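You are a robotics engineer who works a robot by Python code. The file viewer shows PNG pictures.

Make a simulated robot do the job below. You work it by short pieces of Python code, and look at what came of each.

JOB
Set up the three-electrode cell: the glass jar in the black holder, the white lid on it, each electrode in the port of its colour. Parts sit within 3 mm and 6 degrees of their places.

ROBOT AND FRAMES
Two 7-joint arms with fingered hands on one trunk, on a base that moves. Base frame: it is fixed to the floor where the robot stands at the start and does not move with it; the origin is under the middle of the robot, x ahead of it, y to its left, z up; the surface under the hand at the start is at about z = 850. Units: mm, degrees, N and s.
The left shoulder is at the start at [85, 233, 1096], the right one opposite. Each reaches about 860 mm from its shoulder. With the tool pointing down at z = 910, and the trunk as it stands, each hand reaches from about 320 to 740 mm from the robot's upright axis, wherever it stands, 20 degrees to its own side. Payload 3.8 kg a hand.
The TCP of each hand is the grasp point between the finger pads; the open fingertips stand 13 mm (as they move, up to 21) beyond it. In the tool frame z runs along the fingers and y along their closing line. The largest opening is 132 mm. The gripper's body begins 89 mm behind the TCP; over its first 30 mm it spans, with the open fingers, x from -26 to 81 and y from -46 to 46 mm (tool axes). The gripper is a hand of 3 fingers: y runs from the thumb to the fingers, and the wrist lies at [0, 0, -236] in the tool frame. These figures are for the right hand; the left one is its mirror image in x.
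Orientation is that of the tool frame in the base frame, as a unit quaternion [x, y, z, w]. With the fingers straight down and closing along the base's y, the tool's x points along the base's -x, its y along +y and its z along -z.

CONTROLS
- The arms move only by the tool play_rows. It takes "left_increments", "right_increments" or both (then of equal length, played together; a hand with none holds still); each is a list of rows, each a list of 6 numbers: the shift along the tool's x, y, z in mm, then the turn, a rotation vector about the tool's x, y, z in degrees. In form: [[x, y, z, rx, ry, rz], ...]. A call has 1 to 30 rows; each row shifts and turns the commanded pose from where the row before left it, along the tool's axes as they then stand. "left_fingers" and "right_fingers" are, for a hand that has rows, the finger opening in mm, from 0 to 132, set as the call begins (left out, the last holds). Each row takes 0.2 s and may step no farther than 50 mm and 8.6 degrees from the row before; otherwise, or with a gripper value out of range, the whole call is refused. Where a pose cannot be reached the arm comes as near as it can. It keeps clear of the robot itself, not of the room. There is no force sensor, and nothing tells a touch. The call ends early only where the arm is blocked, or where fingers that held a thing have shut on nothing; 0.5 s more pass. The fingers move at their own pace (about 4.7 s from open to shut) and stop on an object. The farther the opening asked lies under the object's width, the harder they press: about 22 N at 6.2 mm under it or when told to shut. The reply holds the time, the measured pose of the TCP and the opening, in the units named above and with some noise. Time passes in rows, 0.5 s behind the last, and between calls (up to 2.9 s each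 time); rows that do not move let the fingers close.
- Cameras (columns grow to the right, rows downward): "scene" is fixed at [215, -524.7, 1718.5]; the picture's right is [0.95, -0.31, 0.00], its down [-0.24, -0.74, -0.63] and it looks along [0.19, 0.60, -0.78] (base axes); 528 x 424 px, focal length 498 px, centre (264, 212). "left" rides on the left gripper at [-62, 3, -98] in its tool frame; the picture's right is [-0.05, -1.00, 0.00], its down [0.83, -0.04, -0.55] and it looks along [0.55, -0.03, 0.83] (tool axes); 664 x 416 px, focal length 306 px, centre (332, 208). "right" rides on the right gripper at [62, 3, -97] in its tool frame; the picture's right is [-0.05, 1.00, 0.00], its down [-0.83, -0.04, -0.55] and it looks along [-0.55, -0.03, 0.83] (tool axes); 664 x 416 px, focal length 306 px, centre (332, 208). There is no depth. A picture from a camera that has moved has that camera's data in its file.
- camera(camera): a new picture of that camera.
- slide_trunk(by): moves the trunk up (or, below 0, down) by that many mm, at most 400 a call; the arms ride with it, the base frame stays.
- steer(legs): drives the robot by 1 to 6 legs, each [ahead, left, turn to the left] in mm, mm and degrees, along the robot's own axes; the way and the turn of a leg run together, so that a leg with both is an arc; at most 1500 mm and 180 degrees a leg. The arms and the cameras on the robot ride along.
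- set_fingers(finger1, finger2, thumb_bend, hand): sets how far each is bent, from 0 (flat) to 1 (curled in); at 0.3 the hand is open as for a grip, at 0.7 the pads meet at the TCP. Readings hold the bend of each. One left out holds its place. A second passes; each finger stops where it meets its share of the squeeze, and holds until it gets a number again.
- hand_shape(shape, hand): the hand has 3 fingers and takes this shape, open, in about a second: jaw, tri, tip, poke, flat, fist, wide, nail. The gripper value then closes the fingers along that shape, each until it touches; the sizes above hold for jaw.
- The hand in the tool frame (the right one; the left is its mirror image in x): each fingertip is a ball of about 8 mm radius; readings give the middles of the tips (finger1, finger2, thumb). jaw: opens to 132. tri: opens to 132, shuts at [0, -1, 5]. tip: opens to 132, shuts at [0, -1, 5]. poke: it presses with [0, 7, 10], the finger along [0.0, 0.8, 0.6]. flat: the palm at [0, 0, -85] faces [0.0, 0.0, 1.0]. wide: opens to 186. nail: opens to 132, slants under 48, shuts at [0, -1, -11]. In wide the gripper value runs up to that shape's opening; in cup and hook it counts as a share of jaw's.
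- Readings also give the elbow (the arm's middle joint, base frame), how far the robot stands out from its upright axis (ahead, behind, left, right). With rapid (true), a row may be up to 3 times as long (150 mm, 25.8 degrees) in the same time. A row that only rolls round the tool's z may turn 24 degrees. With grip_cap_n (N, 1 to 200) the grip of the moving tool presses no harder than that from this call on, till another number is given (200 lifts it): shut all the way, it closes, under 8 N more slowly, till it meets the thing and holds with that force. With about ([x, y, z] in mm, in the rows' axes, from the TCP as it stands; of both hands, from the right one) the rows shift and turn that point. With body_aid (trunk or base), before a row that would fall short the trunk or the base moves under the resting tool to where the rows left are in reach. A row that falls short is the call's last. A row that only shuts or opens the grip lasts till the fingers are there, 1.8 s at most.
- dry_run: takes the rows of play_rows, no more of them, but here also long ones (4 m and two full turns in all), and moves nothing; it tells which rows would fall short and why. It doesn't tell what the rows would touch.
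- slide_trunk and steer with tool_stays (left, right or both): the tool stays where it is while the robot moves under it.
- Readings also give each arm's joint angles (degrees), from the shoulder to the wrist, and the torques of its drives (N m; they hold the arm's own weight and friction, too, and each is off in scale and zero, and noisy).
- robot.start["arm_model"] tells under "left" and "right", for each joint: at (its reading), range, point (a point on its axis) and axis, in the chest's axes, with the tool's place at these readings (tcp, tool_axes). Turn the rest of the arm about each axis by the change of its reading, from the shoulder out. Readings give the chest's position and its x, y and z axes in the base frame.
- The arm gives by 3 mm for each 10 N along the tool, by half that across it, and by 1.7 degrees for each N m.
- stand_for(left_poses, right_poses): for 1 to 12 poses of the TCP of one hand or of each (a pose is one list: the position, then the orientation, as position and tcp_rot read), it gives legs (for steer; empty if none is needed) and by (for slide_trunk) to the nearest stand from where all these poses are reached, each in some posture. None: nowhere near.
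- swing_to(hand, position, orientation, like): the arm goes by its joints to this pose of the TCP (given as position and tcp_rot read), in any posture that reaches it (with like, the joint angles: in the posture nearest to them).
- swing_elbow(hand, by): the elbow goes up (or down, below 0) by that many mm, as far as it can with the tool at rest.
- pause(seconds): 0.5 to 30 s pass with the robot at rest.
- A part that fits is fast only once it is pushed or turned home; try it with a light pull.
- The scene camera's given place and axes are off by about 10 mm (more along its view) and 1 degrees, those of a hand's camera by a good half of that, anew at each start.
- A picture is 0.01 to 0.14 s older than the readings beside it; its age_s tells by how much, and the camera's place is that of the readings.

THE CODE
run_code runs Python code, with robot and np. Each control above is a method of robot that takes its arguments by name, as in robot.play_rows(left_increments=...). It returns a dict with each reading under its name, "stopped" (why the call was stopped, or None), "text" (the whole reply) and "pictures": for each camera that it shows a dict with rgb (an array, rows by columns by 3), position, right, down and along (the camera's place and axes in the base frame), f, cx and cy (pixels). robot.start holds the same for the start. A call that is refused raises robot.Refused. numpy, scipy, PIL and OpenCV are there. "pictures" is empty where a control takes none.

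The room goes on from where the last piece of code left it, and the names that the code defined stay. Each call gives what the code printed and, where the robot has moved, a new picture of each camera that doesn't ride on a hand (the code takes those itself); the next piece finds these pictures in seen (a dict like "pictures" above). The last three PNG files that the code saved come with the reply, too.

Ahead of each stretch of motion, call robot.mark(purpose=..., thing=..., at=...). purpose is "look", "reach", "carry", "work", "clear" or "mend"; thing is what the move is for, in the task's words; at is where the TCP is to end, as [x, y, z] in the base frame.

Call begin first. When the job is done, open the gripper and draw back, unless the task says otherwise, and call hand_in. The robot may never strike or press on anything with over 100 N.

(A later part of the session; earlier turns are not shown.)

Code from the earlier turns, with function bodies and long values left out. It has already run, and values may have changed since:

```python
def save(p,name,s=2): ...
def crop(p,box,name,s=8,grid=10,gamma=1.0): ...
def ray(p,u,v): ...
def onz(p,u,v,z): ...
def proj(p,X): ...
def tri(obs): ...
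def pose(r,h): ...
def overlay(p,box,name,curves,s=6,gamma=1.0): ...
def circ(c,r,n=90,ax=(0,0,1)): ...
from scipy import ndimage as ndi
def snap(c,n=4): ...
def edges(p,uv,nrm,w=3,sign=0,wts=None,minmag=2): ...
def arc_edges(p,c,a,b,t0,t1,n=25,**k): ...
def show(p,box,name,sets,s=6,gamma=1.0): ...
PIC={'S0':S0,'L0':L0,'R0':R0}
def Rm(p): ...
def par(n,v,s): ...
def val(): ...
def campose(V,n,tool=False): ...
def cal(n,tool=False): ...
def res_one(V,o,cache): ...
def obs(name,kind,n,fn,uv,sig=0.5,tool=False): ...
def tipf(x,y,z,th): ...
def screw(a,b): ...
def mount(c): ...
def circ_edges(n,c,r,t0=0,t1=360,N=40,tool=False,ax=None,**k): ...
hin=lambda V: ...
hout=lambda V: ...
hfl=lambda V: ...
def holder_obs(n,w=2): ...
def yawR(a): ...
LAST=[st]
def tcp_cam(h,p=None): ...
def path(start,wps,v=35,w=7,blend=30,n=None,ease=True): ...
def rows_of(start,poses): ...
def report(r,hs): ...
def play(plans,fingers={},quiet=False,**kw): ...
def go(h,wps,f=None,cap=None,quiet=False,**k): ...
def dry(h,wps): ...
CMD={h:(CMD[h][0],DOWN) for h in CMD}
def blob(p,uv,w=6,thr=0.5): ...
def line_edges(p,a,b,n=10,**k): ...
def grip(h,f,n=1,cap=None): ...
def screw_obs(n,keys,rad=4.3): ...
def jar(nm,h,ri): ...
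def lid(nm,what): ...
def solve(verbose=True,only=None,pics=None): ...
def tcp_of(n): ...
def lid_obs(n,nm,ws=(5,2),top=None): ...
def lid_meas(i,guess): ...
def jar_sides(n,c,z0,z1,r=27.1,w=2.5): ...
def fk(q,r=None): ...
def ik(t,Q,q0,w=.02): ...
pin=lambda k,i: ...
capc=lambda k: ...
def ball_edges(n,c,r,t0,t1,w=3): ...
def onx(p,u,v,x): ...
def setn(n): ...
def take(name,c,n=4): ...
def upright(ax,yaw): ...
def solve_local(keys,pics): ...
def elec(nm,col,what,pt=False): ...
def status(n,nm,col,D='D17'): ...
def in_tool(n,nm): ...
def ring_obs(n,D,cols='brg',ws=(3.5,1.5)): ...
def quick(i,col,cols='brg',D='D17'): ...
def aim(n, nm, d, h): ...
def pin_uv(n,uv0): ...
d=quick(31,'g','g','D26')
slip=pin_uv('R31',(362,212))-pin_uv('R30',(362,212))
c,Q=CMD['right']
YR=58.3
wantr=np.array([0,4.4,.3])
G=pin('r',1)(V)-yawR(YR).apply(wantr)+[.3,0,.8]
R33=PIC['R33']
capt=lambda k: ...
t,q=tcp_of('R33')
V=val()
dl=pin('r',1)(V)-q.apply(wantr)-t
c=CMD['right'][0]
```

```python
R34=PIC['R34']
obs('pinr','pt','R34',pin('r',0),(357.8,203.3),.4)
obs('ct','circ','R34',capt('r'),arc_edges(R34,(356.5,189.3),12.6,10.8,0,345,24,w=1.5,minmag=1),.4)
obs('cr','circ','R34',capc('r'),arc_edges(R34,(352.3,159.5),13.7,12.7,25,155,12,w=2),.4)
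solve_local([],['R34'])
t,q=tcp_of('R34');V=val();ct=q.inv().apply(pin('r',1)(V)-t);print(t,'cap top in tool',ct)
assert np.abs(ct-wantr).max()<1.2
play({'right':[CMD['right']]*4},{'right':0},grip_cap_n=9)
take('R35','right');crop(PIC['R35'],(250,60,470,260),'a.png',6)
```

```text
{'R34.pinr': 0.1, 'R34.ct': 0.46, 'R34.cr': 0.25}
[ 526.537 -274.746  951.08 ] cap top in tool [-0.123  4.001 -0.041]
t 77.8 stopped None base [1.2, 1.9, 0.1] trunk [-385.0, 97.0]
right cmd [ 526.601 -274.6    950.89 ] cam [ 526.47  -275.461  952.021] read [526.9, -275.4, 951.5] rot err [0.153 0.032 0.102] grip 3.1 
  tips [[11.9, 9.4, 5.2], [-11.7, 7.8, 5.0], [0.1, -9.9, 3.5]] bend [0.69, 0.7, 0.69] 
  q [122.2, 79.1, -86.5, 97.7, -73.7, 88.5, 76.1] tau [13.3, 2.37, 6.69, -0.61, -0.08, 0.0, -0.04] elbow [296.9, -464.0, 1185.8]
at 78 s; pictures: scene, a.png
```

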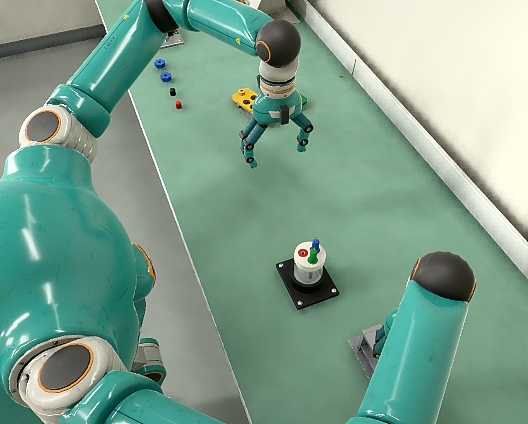

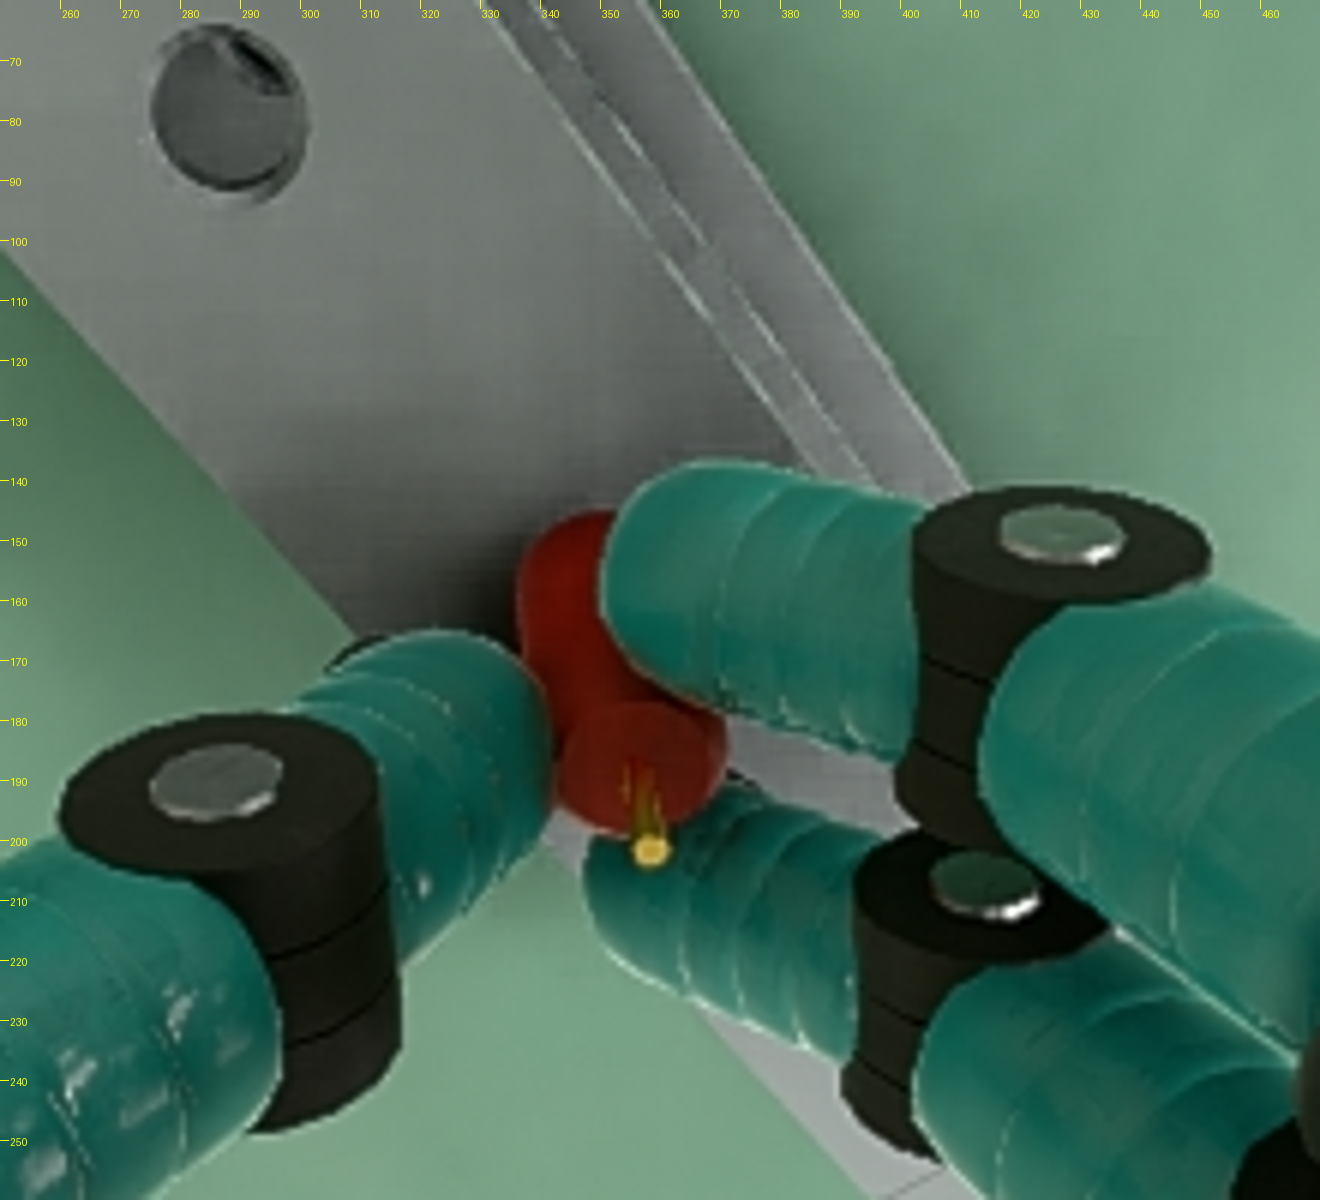

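```python
pr_=lid('D26','r')(val())[0];Q=yawR(YR)
c=CMD['right'][0]
T=pr_-Q.apply([.8,3,0]);T[2]=1046
dry('right',[((c[0],c[1],1085),Q),((T[0],T[1],1085),Q),(T,Q),(T-[0,0,75],Q)])
robot.mark(purpose='carry',thing='red electrode',at=[float(T[0]),float(T[1]),979])
play({'right':[(c+[0,0,z],Q) for z in(3,9,18,29,40)]},quiet=True)
take('R36','right');slip=pin_uv('R36',(358,202))-pin_uv('R35',(358,202));print(slip,LAST[0]['right_grip_width']);crop(PIC['R36'],(250,60,470,260),'c.png',5)
if np.abs(slip).max()<=2:
    rest=path(CMD['right'],[((c[0],c[1],1085),Q),((T[0],T[1],1085),Q)],v=24,blend=35,ease=False)[:-1]
    rest=[(c+[0,0,50],Q)]+rest
    rest+=path(rest[-1],[((T[0],T[1],1085),Q),(T,Q)],v=12,blend=10,ease=False)
    play({'right':rest})
    take('R37','right');take('L37','left');take('S37','scene');crop(PIC['R37'],(250,40,470,250),'a.png',6);crop(PIC['L37'],(275,290,385,416),'b.png',9)
```

```text
every row is in reach
right fingertips at the last pose, as now bent (base frame): [[446.0, -33.0, 966.0], [461.0, -14.0, 966.0], [470.0, -34.0, 967.0]]
[0. 0.] 3.1
t 83.8 stopped None base [1.2, 1.9, 0.1] trunk [-385.0, 97.0]
right cmd [ 460.661  -28.431 1046.   ] cam [ 461.313  -28.034 1048.136] read [461.6, -28.5, 1047.3] rot err [ 0.162  0.002 -0.007] grip 3.1 
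  tips [[11.9, 9.4, 5.2], [-11.7, 7.8, 5.0], [0.1, -9.9, 3.5]] bend [0.69, 0.7, 0.69] 
  q [139.2, 49.5, -82.2, 93.9, -62.6, 93.3, 106.7] tau [14.65, 3.95, 6.11, -1.8, -0.06, -0.04, -0.08] elbow [361.2, -307.9, 1249.4]
at 84 s; pictures: scene, c.png, a.png, b.png
```

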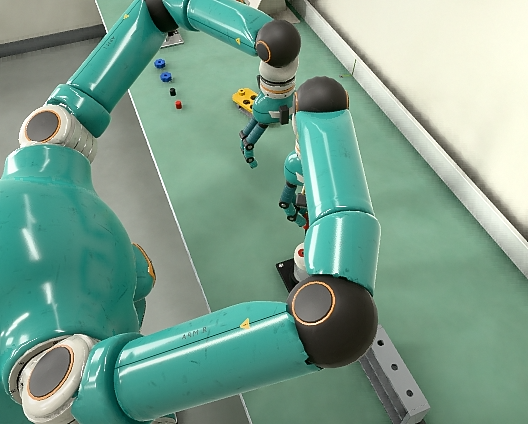

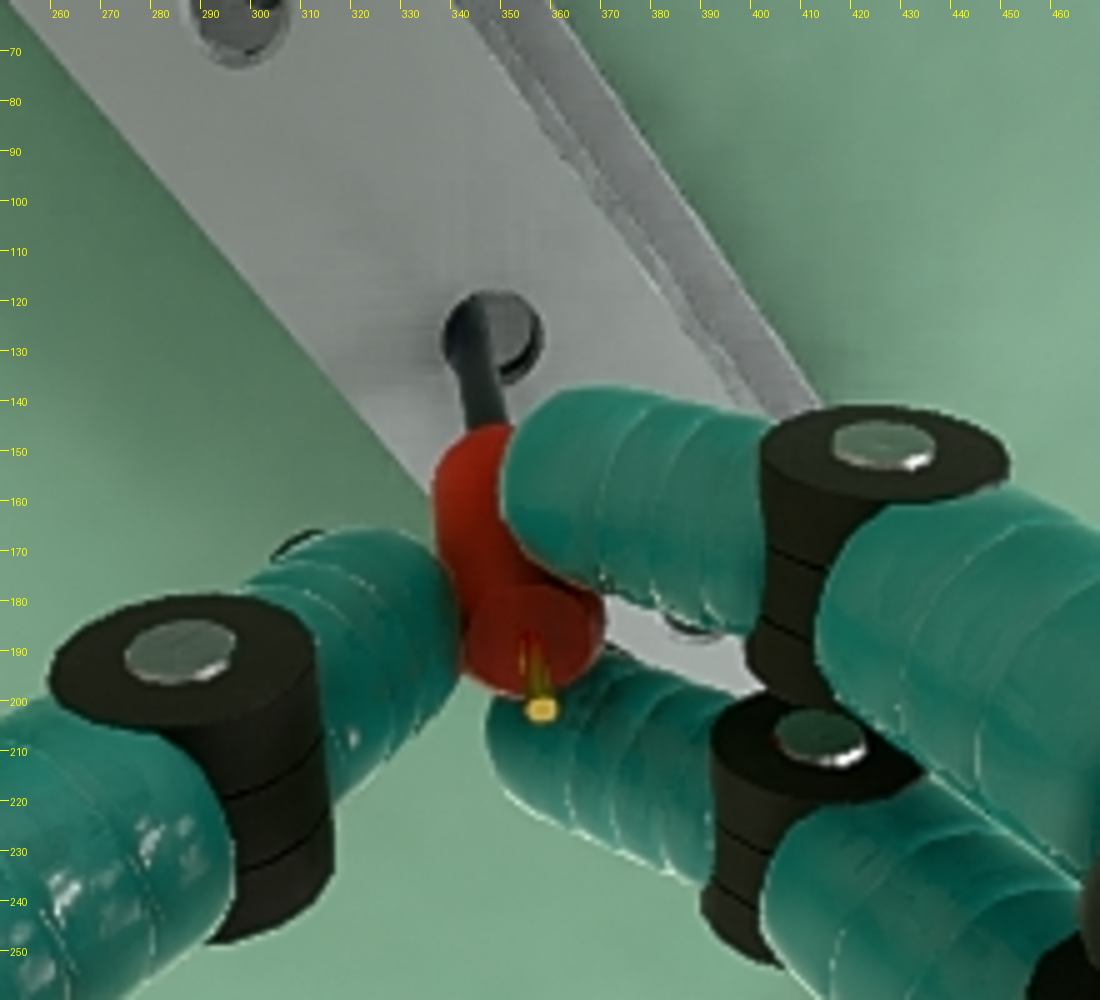

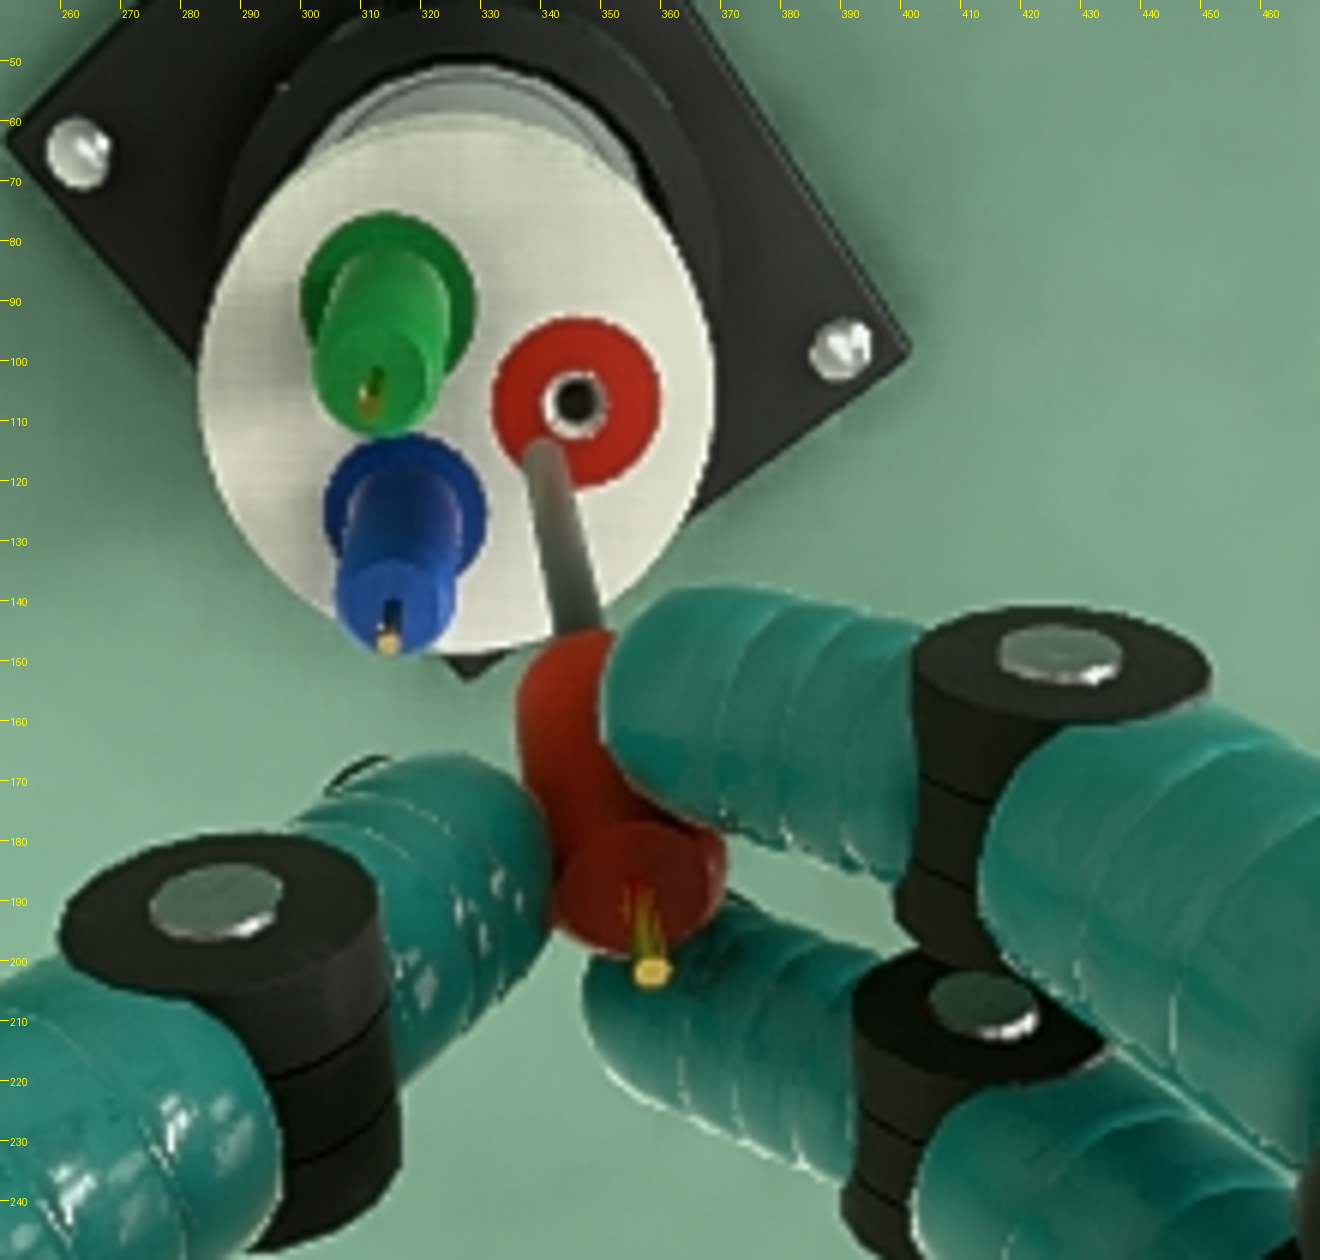

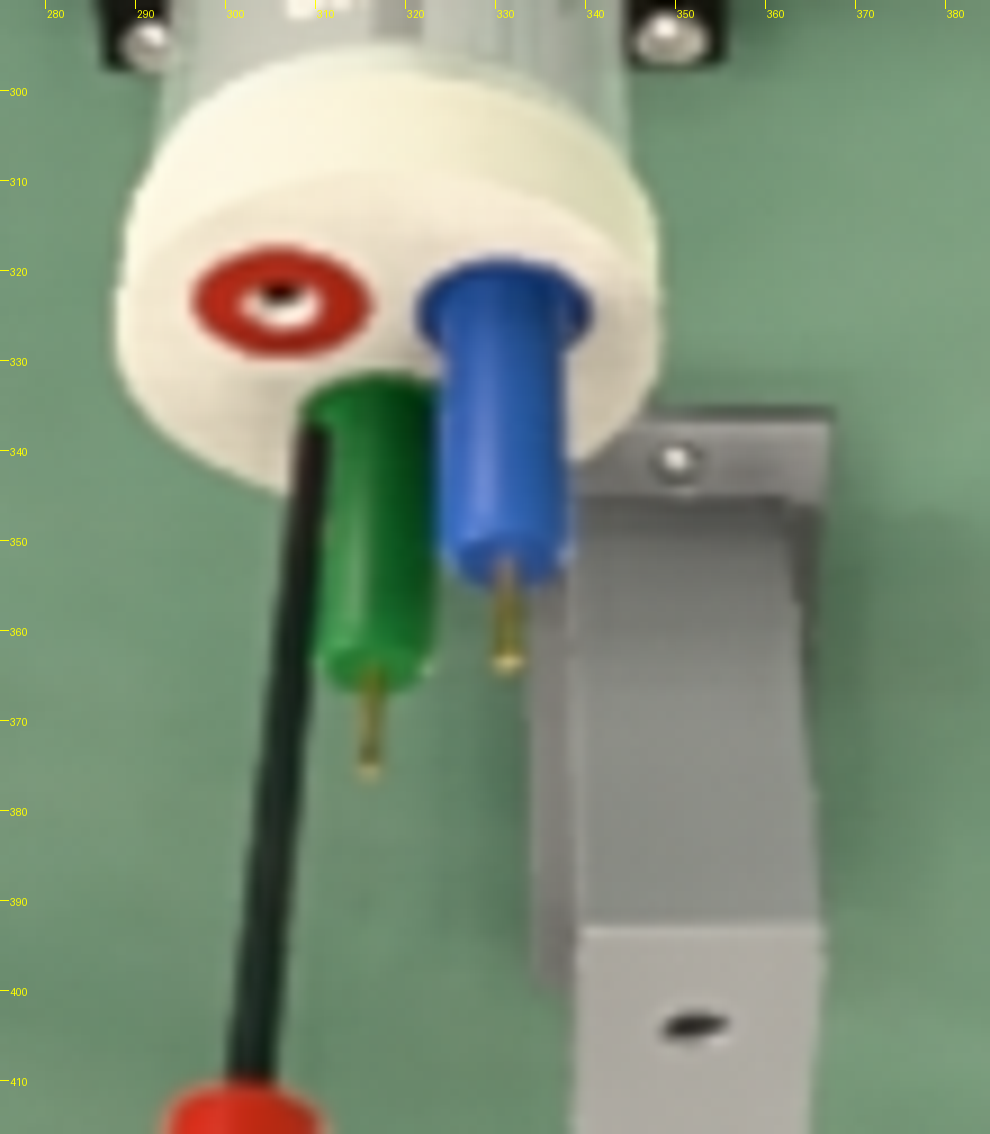

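```python
R37,L37=PIC['R37'],PIC['L37']
par('Str',[62,2],np.array([4,.5]));par('E37',[*(pr_+[3,-2,14]),-.03,.02],np.array([5,5,8,.05,.05]))
par('D37',val()['D26'],np.array([.5,.5,.15,.002,.002,1]))
screw_obs('R37',['+-','-+'],4.2);screw_obs('L37',['++','-+'],4.2);solve_local([],['R37','L37'])
ring_obs('R37','D37','rgb',(2,1.5));ring_obs('L37','D37','rb',(2,1.5))
obs('pin','pt','R37',elec('E37','r','pin',1),(358.5,201.7),.4);obs('ct','circ','R37',elec('E37','r','capt'),arc_edges(R37,(356,187.8),12.6,10.8,0,345,24,w=1.5,minmag=1),.4)
obs('tip','circ','R37',elec('E37','r','tip'),[(340.2,113.0)],.5)
e1=np.r_[line_edges(R37,(337.8,121),(341.8,143),10,w=1.5),line_edges(R37,(345.6,123.5),(350.4,142),10,w=1.5)];obs('stem','cyl','R37',elec('E37','r','stem'),e1,.4)
obs('cb','circ','R37',elec('E37','r','capb'),arc_edges(R37,(350,157.7),13.8,12.7,90,175,10,w=2),.4)
obs('tip','circ','L37',elec('E37','r','tip'),[(309.9,336.7)],.5)
e2=np.r_[line_edges(L37,(306.8,348),(300.4,407),12,w=1.5),line_edges(L37,(309.3,369),(305.8,407),12,w=1.5)];obs('stem','cyl','L37',elec('E37','r','stem'),e2,.4)
obs('cb','circ','L37',elec('E37','r','capb'),arc_edges(L37,(302.2,413.4),8.6,3.1,40,140,8,w=2),.4)
solve_local(['E37','Str','D37'],['R37','L37'])
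d=status('R37','E37','r','D37');ET=in_tool('R37','E37')
print('pins',tri([(cal('R37'),314.6,146.9),(cal('L37'),331.3,363.4)]),tri([(cal('R37'),311.5,107),(cal('L37'),316,375.3)]))
```

```text
R37 +- [263.044  65.678] [-0.17  -1.993]
R37 -+ [390.442  98.845] [ 1.216 -1.023]
L37 ++ [351.584 237.756] [ 0.549 -1.086]
L37 -+ [284.817 238.745] [-0.453 -0.982]
{'R37.s+-': 0.42, 'R37.s-+': 0.45, 'L37.s++': 0.37, 'L37.s-+': 0.34}
E37 [461.64  -28.778 955.14   -0.034   0.03 ] +- [0.237 0.311 0.508 0.002 0.004]
Str [63.593  2.131] +- [0.497 0.073]
D37 [469.019 -34.77  940.901  -0.001  -0.001  28.203] +- [0.202 0.217 0.14  0.002 0.002 0.308]
{'R37.s+-': 0.28, 'R37.s-+': 0.28, 'L37.s++': 0.3, 'L37.s-+': 0.48, 'R37.pr': 0.12, 'R37.pg': 0.33, 'R37.pb': 0.24, 'L37.pr': 0.26, 'L37.pb': 0.17, 'R37.pin': 0.15, 'R37.ct': 0.47, 'R37.tip': 0.29, 'R37.stem': 0.14, 'R37.cb': 0.65, 'L37.tip': 0.16, 'L37.stem': 0.17, 'L37.cb': 0.31}
tcp [ 462.297  -27.153 1046.397] cmd [ 460.661  -28.431 1046.   ] tip - port [ 4.121 -1.128 14.236] tilt deg [-1.963  1.718] 
tip in tool [ 2.029 -0.382 91.251] cap top in tool [ 1.038  3.832 -0.641]
pins (array([481.154, -28.379, 978.426]), [array([ 0.1, -0. ]), array([0.1, 0. ])]) (array([468.527, -48.311, 978.299]), [array([ 0.1, -0. ]), array([0., 0.])])
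at 84 s; pictures: none, as the robot has not moved
```

```python
T,Q=aim('R37','E37',d,2.3);print(T)
T=T+[.4,0,0]
go('right',[(T+[0,0,5],Q),(T,Q)],v=6,w=1.5,blend=2)
d=quick(38,'r','rg','D37')
```

```text
[ 459.666  -30.038 1033.995]
t 85.1 stopped None base [1.2, 1.9, 0.1] trunk [-385.0, 97.0]
right cmd [ 460.066  -30.038 1033.995] cam [ 461.326  -29.089 1034.23 ] read [461.0, -29.3, 1034.4] rot err [-0.173 -0.155  0.049] grip 3.0 
  tips [[11.9, 9.4, 5.2], [-11.7, 7.8, 5.0], [0.1, -9.9, 3.5]] bend [0.69, 0.7, 0.69] 
  q [137.2, 50.2, -82.0, 94.5, -62.1, 91.9, 106.2] tau [14.89, 3.72, 6.14, -1.25, -0.08, -0.08, -0.01] elbow [362.0, -315.8, 1243.3]
{'R38.pr': 0.16, 'R38.pg': 0.22}
tcp [ 461.273  -28.202 1034.038] cmd [ 460.066  -30.038 1033.995] tip-port [0.153 0.032 1.933] tilt [-0.114  0.328]
at 85 s; pictures: scene, a.png, b.png
```

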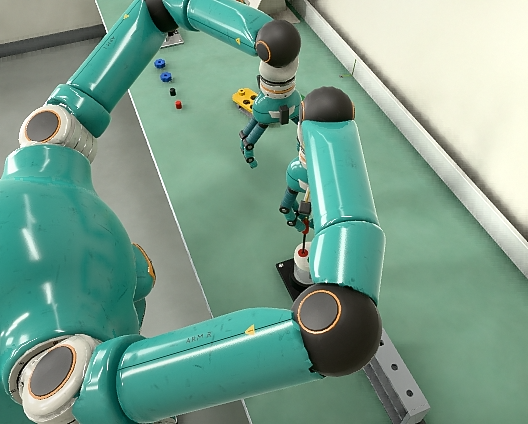

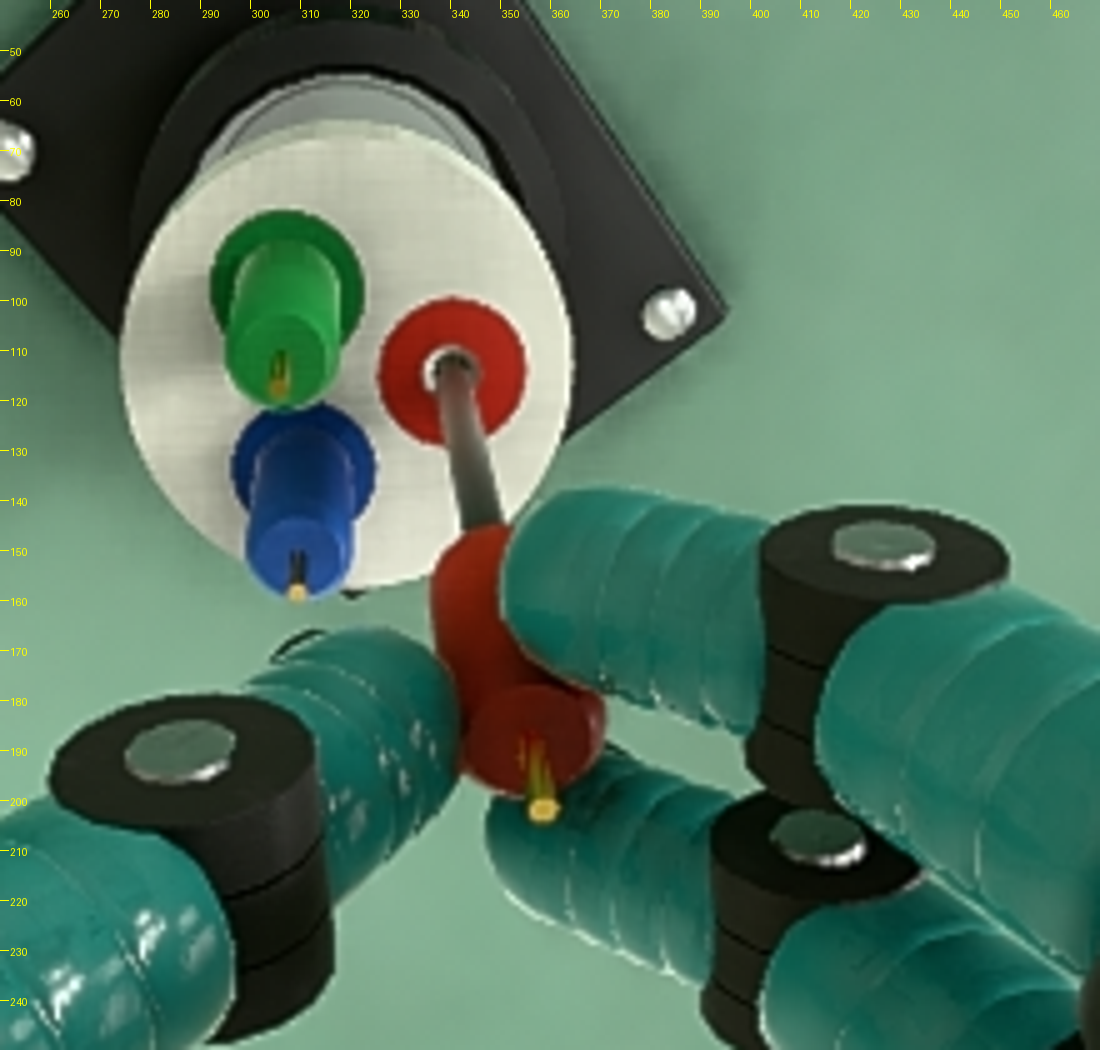

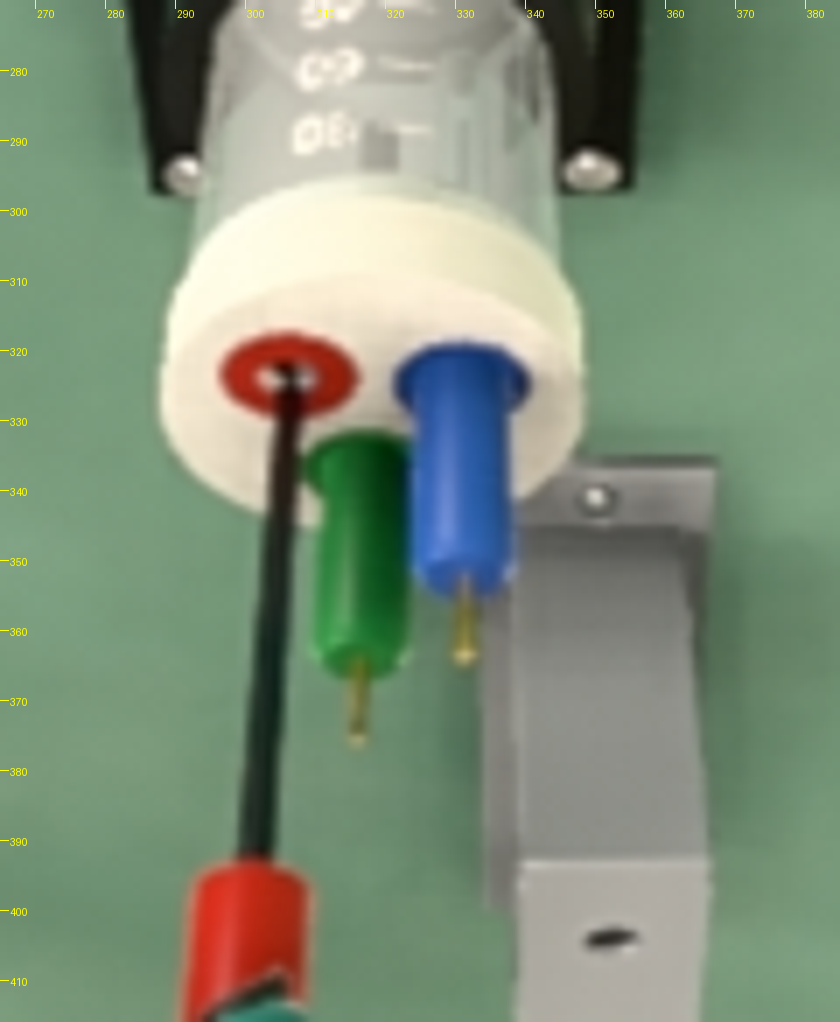

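```python
c,Q=CMD['right']
play({'right':[(c+[-.1,0,z],Q) for z in(-2,-5,-8.5,-13)]})
d=quick(39,'r','rg','D37');slip=pin_uv('R39',(358,202))-pin_uv('R38',(358,202));print('slip px',slip)
if np.abs(slip).max()<=1 and np.abs(d[:2]).max()<1 and d[2]<-9.5:
    c,Q=CMD['right'];t,_=tcp_of('R39')
    go('right',[(c+[-d[0]*.5-.2,-d[1]*.5,978-t[2]],Q)],v=10)
    d=quick(40,'r','g','D37')
```

```text
t 86.3 stopped None base [1.2, 1.9, 0.1] trunk [-385.0, 97.0]
right cmd [ 459.966  -30.038 1020.995] cam [ 461.289  -30.135 1022.278] read [462.9, -30.6, 1020.6] rot err [-0.248 -0.184  0.026] grip 3.0 
  tips [[11.9, 9.4, 5.2], [-11.7, 7.8, 5.0], [0.1, -9.9, 3.5]] bend [0.69, 0.7, 0.69] 
  q [136.0, 50.5, -82.5, 95.8, -63.1, 90.6, 106.5] tau [14.7, 4.0, 6.05, -1.06, -0.1, -0.1, -0.08] elbow [365.0, -319.7, 1236.8]
{'R39.pr': 0.16, 'R39.pg': 0.28}
tcp [ 462.017  -29.64  1020.938] cmd [ 459.966  -30.038 1020.995] tip-port [  0.928  -1.558 -11.169] tilt [-0.133  0.424]
slip px [0. 0.]
at 86 s; pictures: scene, a.png, b.png
```

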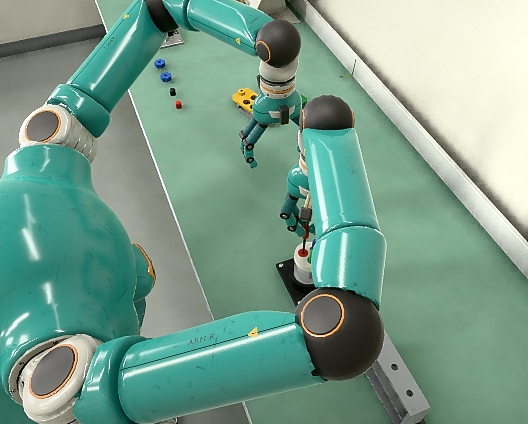

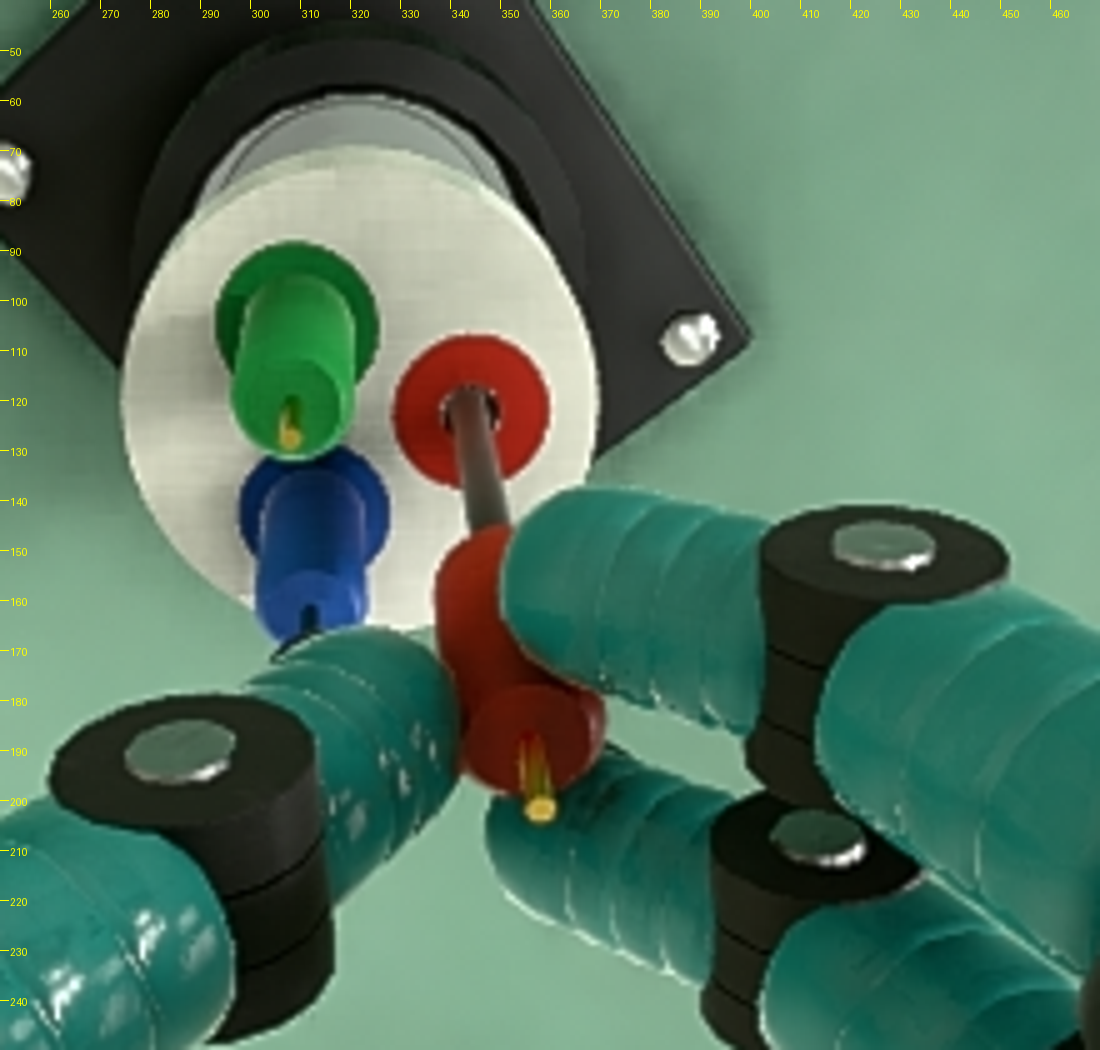

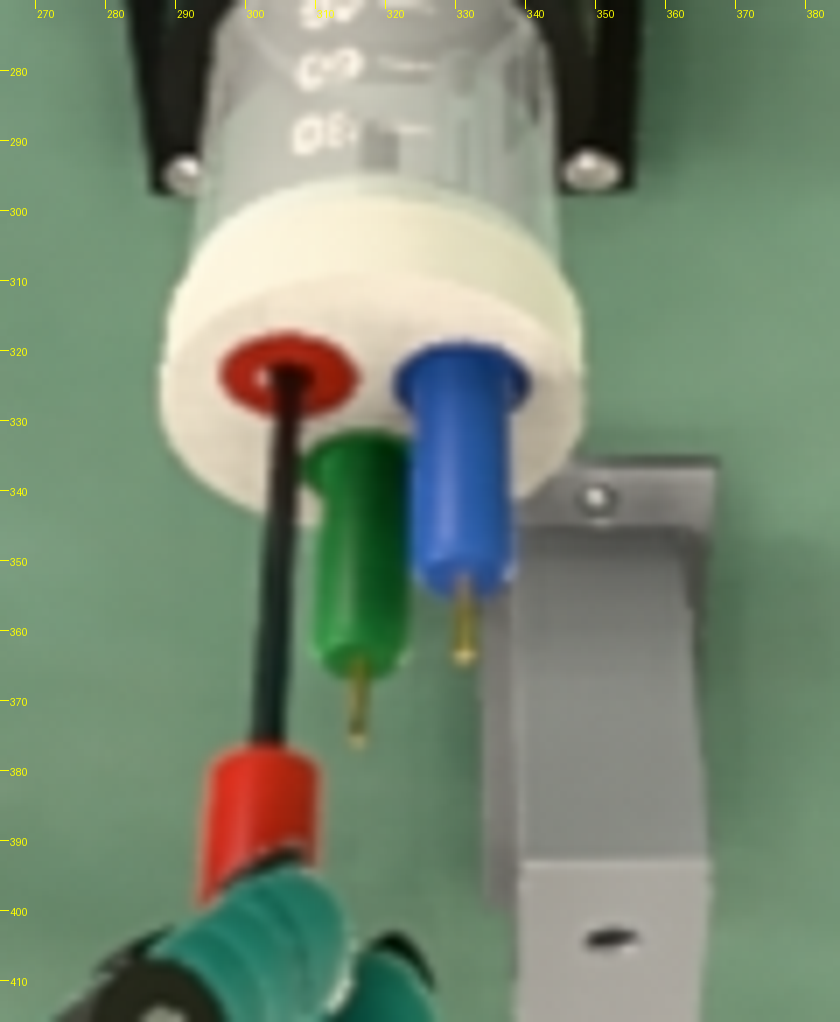

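```python
c,Q=CMD['right'];t,_=tcp_of('R39')
go('right',[(c+[-.8,.9,-8],Q),(c+[-.9,.9,978.2-t[2]],Q)],v=9,blend=3)
d=quick(40,'r','g','D37')
```

```text
t 88.1 stopped None base [1.2, 1.9, 0.1] trunk [-385.0, 97.0]
right cmd [459.066 -29.138 978.257] cam [460.264 -28.512 978.627] read [459.2, -28.3, 977.5] rot err [-0.148 -0.177 -0.025] grip 3.0 
  tips [[11.9, 9.4, 5.2], [-11.7, 7.8, 5.0], [0.1, -9.9, 3.5]] bend [0.69, 0.7, 0.69] 
  q [132.4, 50.1, -84.1, 99.5, -66.7, 86.2, 108.5] tau [15.0, 3.36, 6.44, -0.88, -0.05, -0.15, 0.01] elbow [372.3, -322.3, 1219.7]
{'R40.pg': 0.34}
tcp [460.349 -27.885 977.683] cmd [459.066 -29.138 978.257] tip-port [ -0.715   0.341 -54.424] tilt [-0.148  0.336]
at 88 s; pictures: scene, a.png, b.png
```

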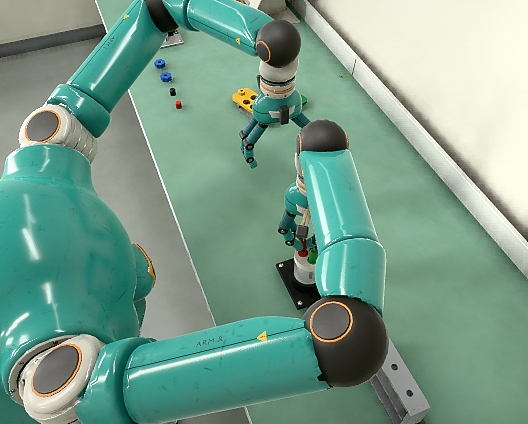

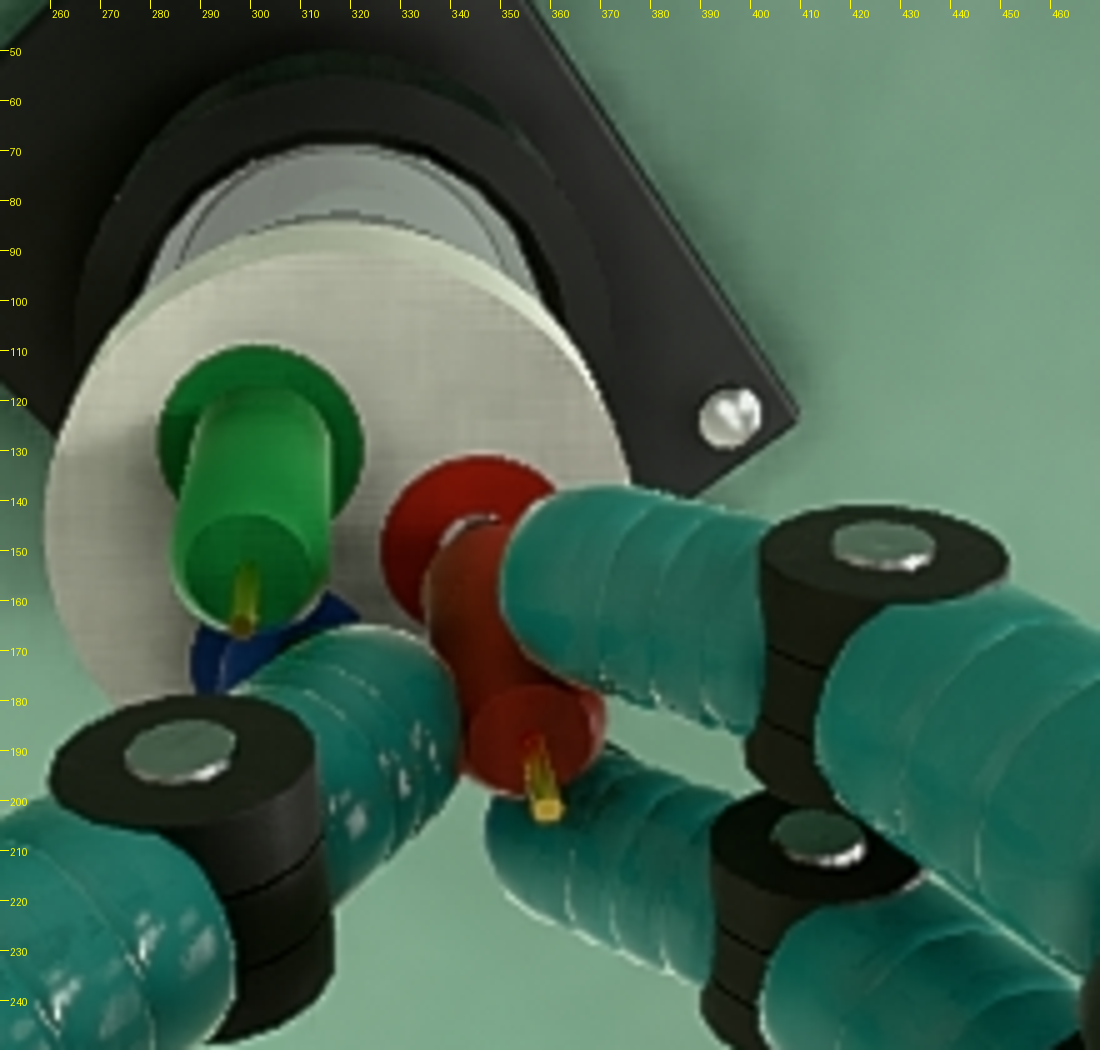

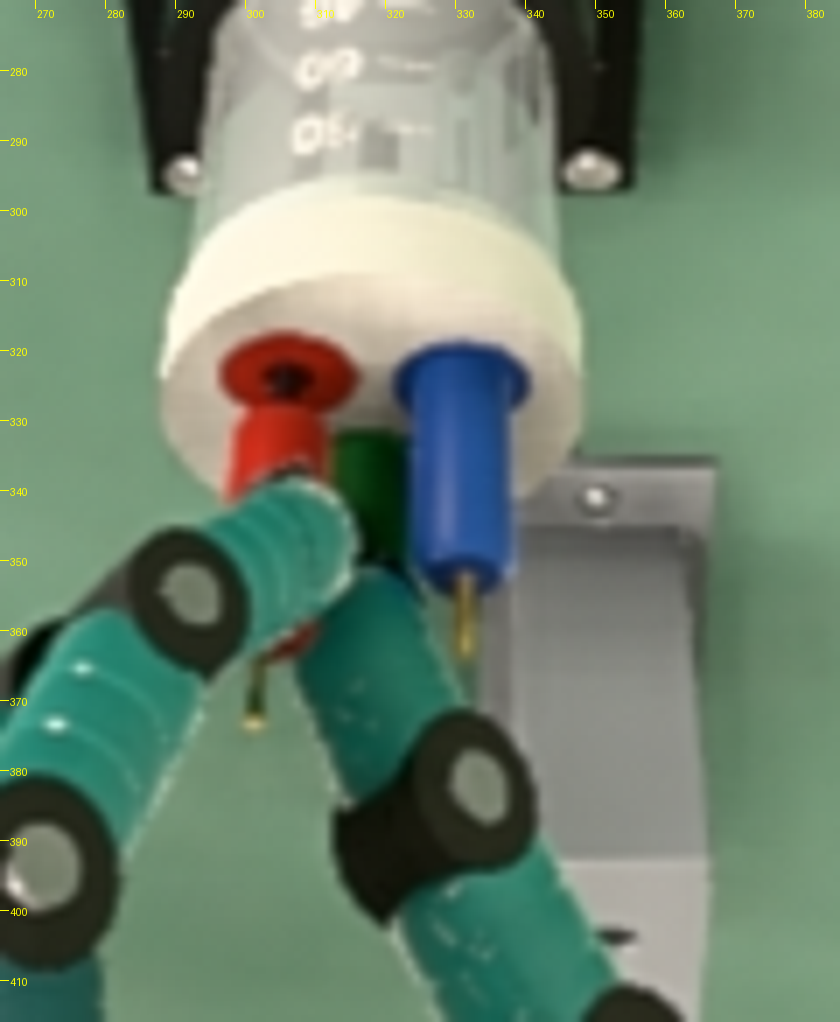

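```python
robot.mark(purpose='clear',thing='red electrode',at=[440,-170,1060])
r=robot.set_fingers(finger1=0.66,finger2=0.66,hand='right');report(r,['right'])
take('R41','right');take('L41','left');crop(PIC['R41'],(250,40,470,250),'a.png',5);crop(PIC['L41'],(265,270,385,416),'b.png',7)
```

```text
t 89.3 stopped None base [1.2, 1.9, 0.1] trunk [-385.0, 97.0]
right cmd [459.066 -29.138 978.257] cam [460.226 -28.49  978.807] read [459.2, -28.3, 977.7] rot err [-0.138 -0.169 -0.023] grip 12.9 
  tips [[11.9, 15.4, 4.9], [-12.1, 15.1, 4.4], [0.1, -9.9, 3.5]] bend [0.65, 0.66, 0.69] 
  q [132.4, 50.1, -84.1, 99.5, -66.7, 86.2, 108.5] tau [15.27, 3.67, 6.37, -1.12, 0.03, -0.07, -0.05] elbow [372.3, -322.3, 1219.7]
at 89 s; pictures: scene, a.png, b.png
```

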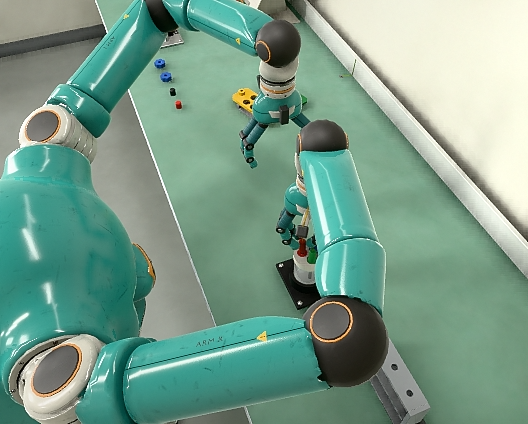

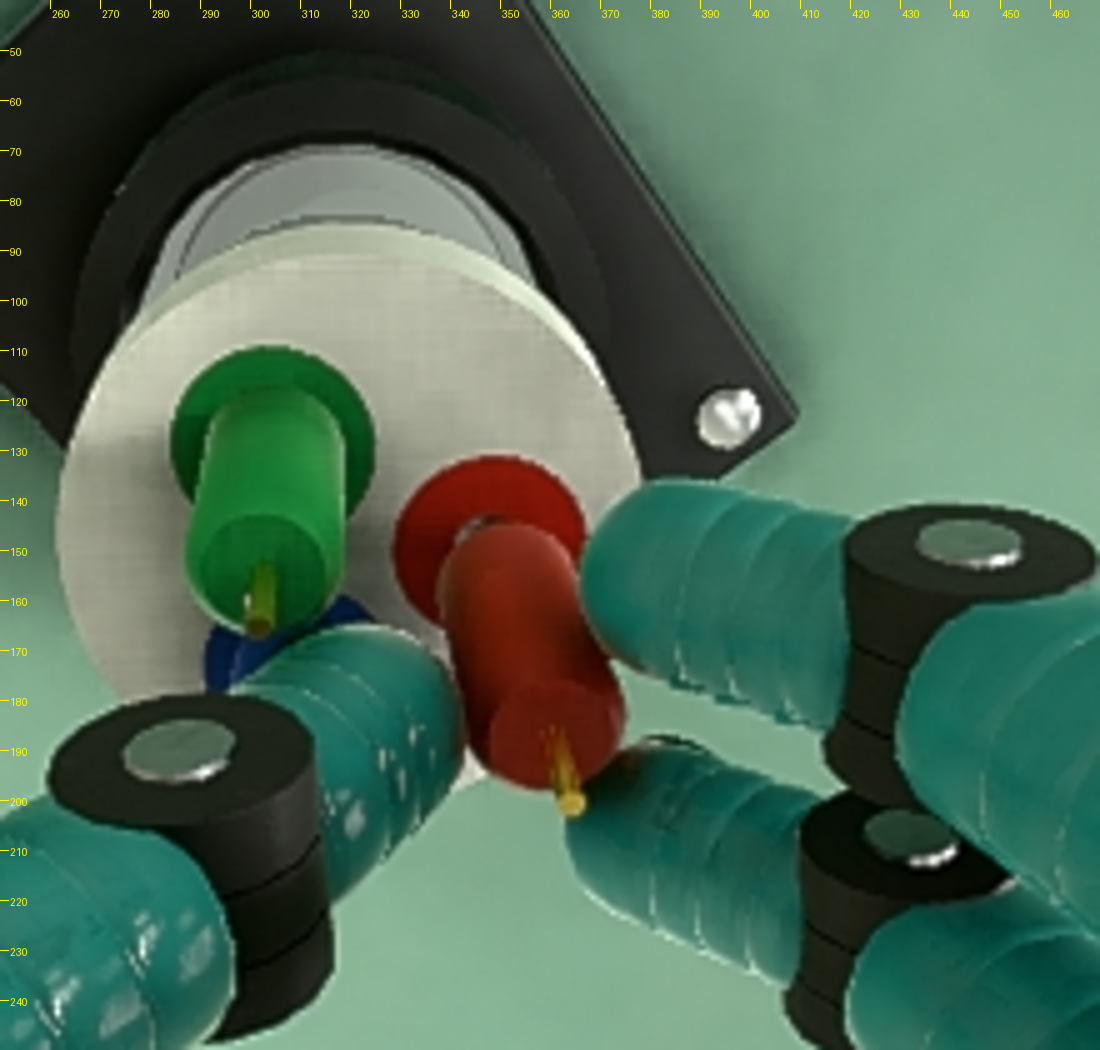

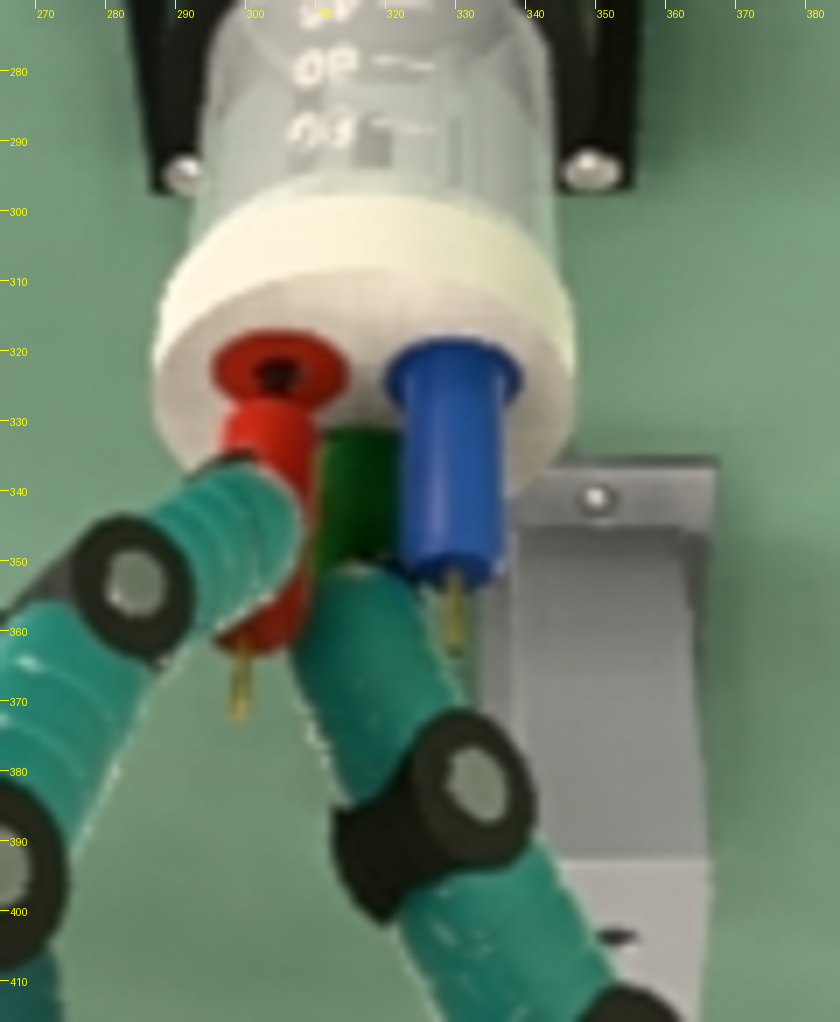

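```python
c,Q=CMD['right'];e=yawR(YR).apply([0,-1,0])
play({'right':[(c+e*s+[0,0,z],Q) for s,z in((1,.2),(1.8,.6),(2.6,1.2))]})
take('R42','right');take('L42','left');crop(PIC['R42'],(250,40,470,250),'a.png',5);crop(PIC['L42'],(265,270,385,416),'b.png',7)
```

```text
t 90.2 stopped None base [1.2, 1.9, 0.1] trunk [-385.0, 97.0]
right cmd [461.278 -30.505 979.457] cam [461.719 -30.986 980.   ] read [461.6, -30.0, 979.6] rot err [-0.015 -0.173 -0.031] grip 12.0 
  tips [[12.1, 15.2, 5.0], [-12.1, 15.1, 4.4], [0.1, -9.9, 3.5]] bend [0.66, 0.66, 0.69] 
  q [132.4, 50.3, -84.1, 99.1, -66.7, 86.5, 107.9] tau [15.67, 3.81, 6.48, -1.29, 0.06, 0.04, -0.08] elbow [371.1, -320.5, 1217.0]
at 90 s; pictures: scene, a.png, b.png
```

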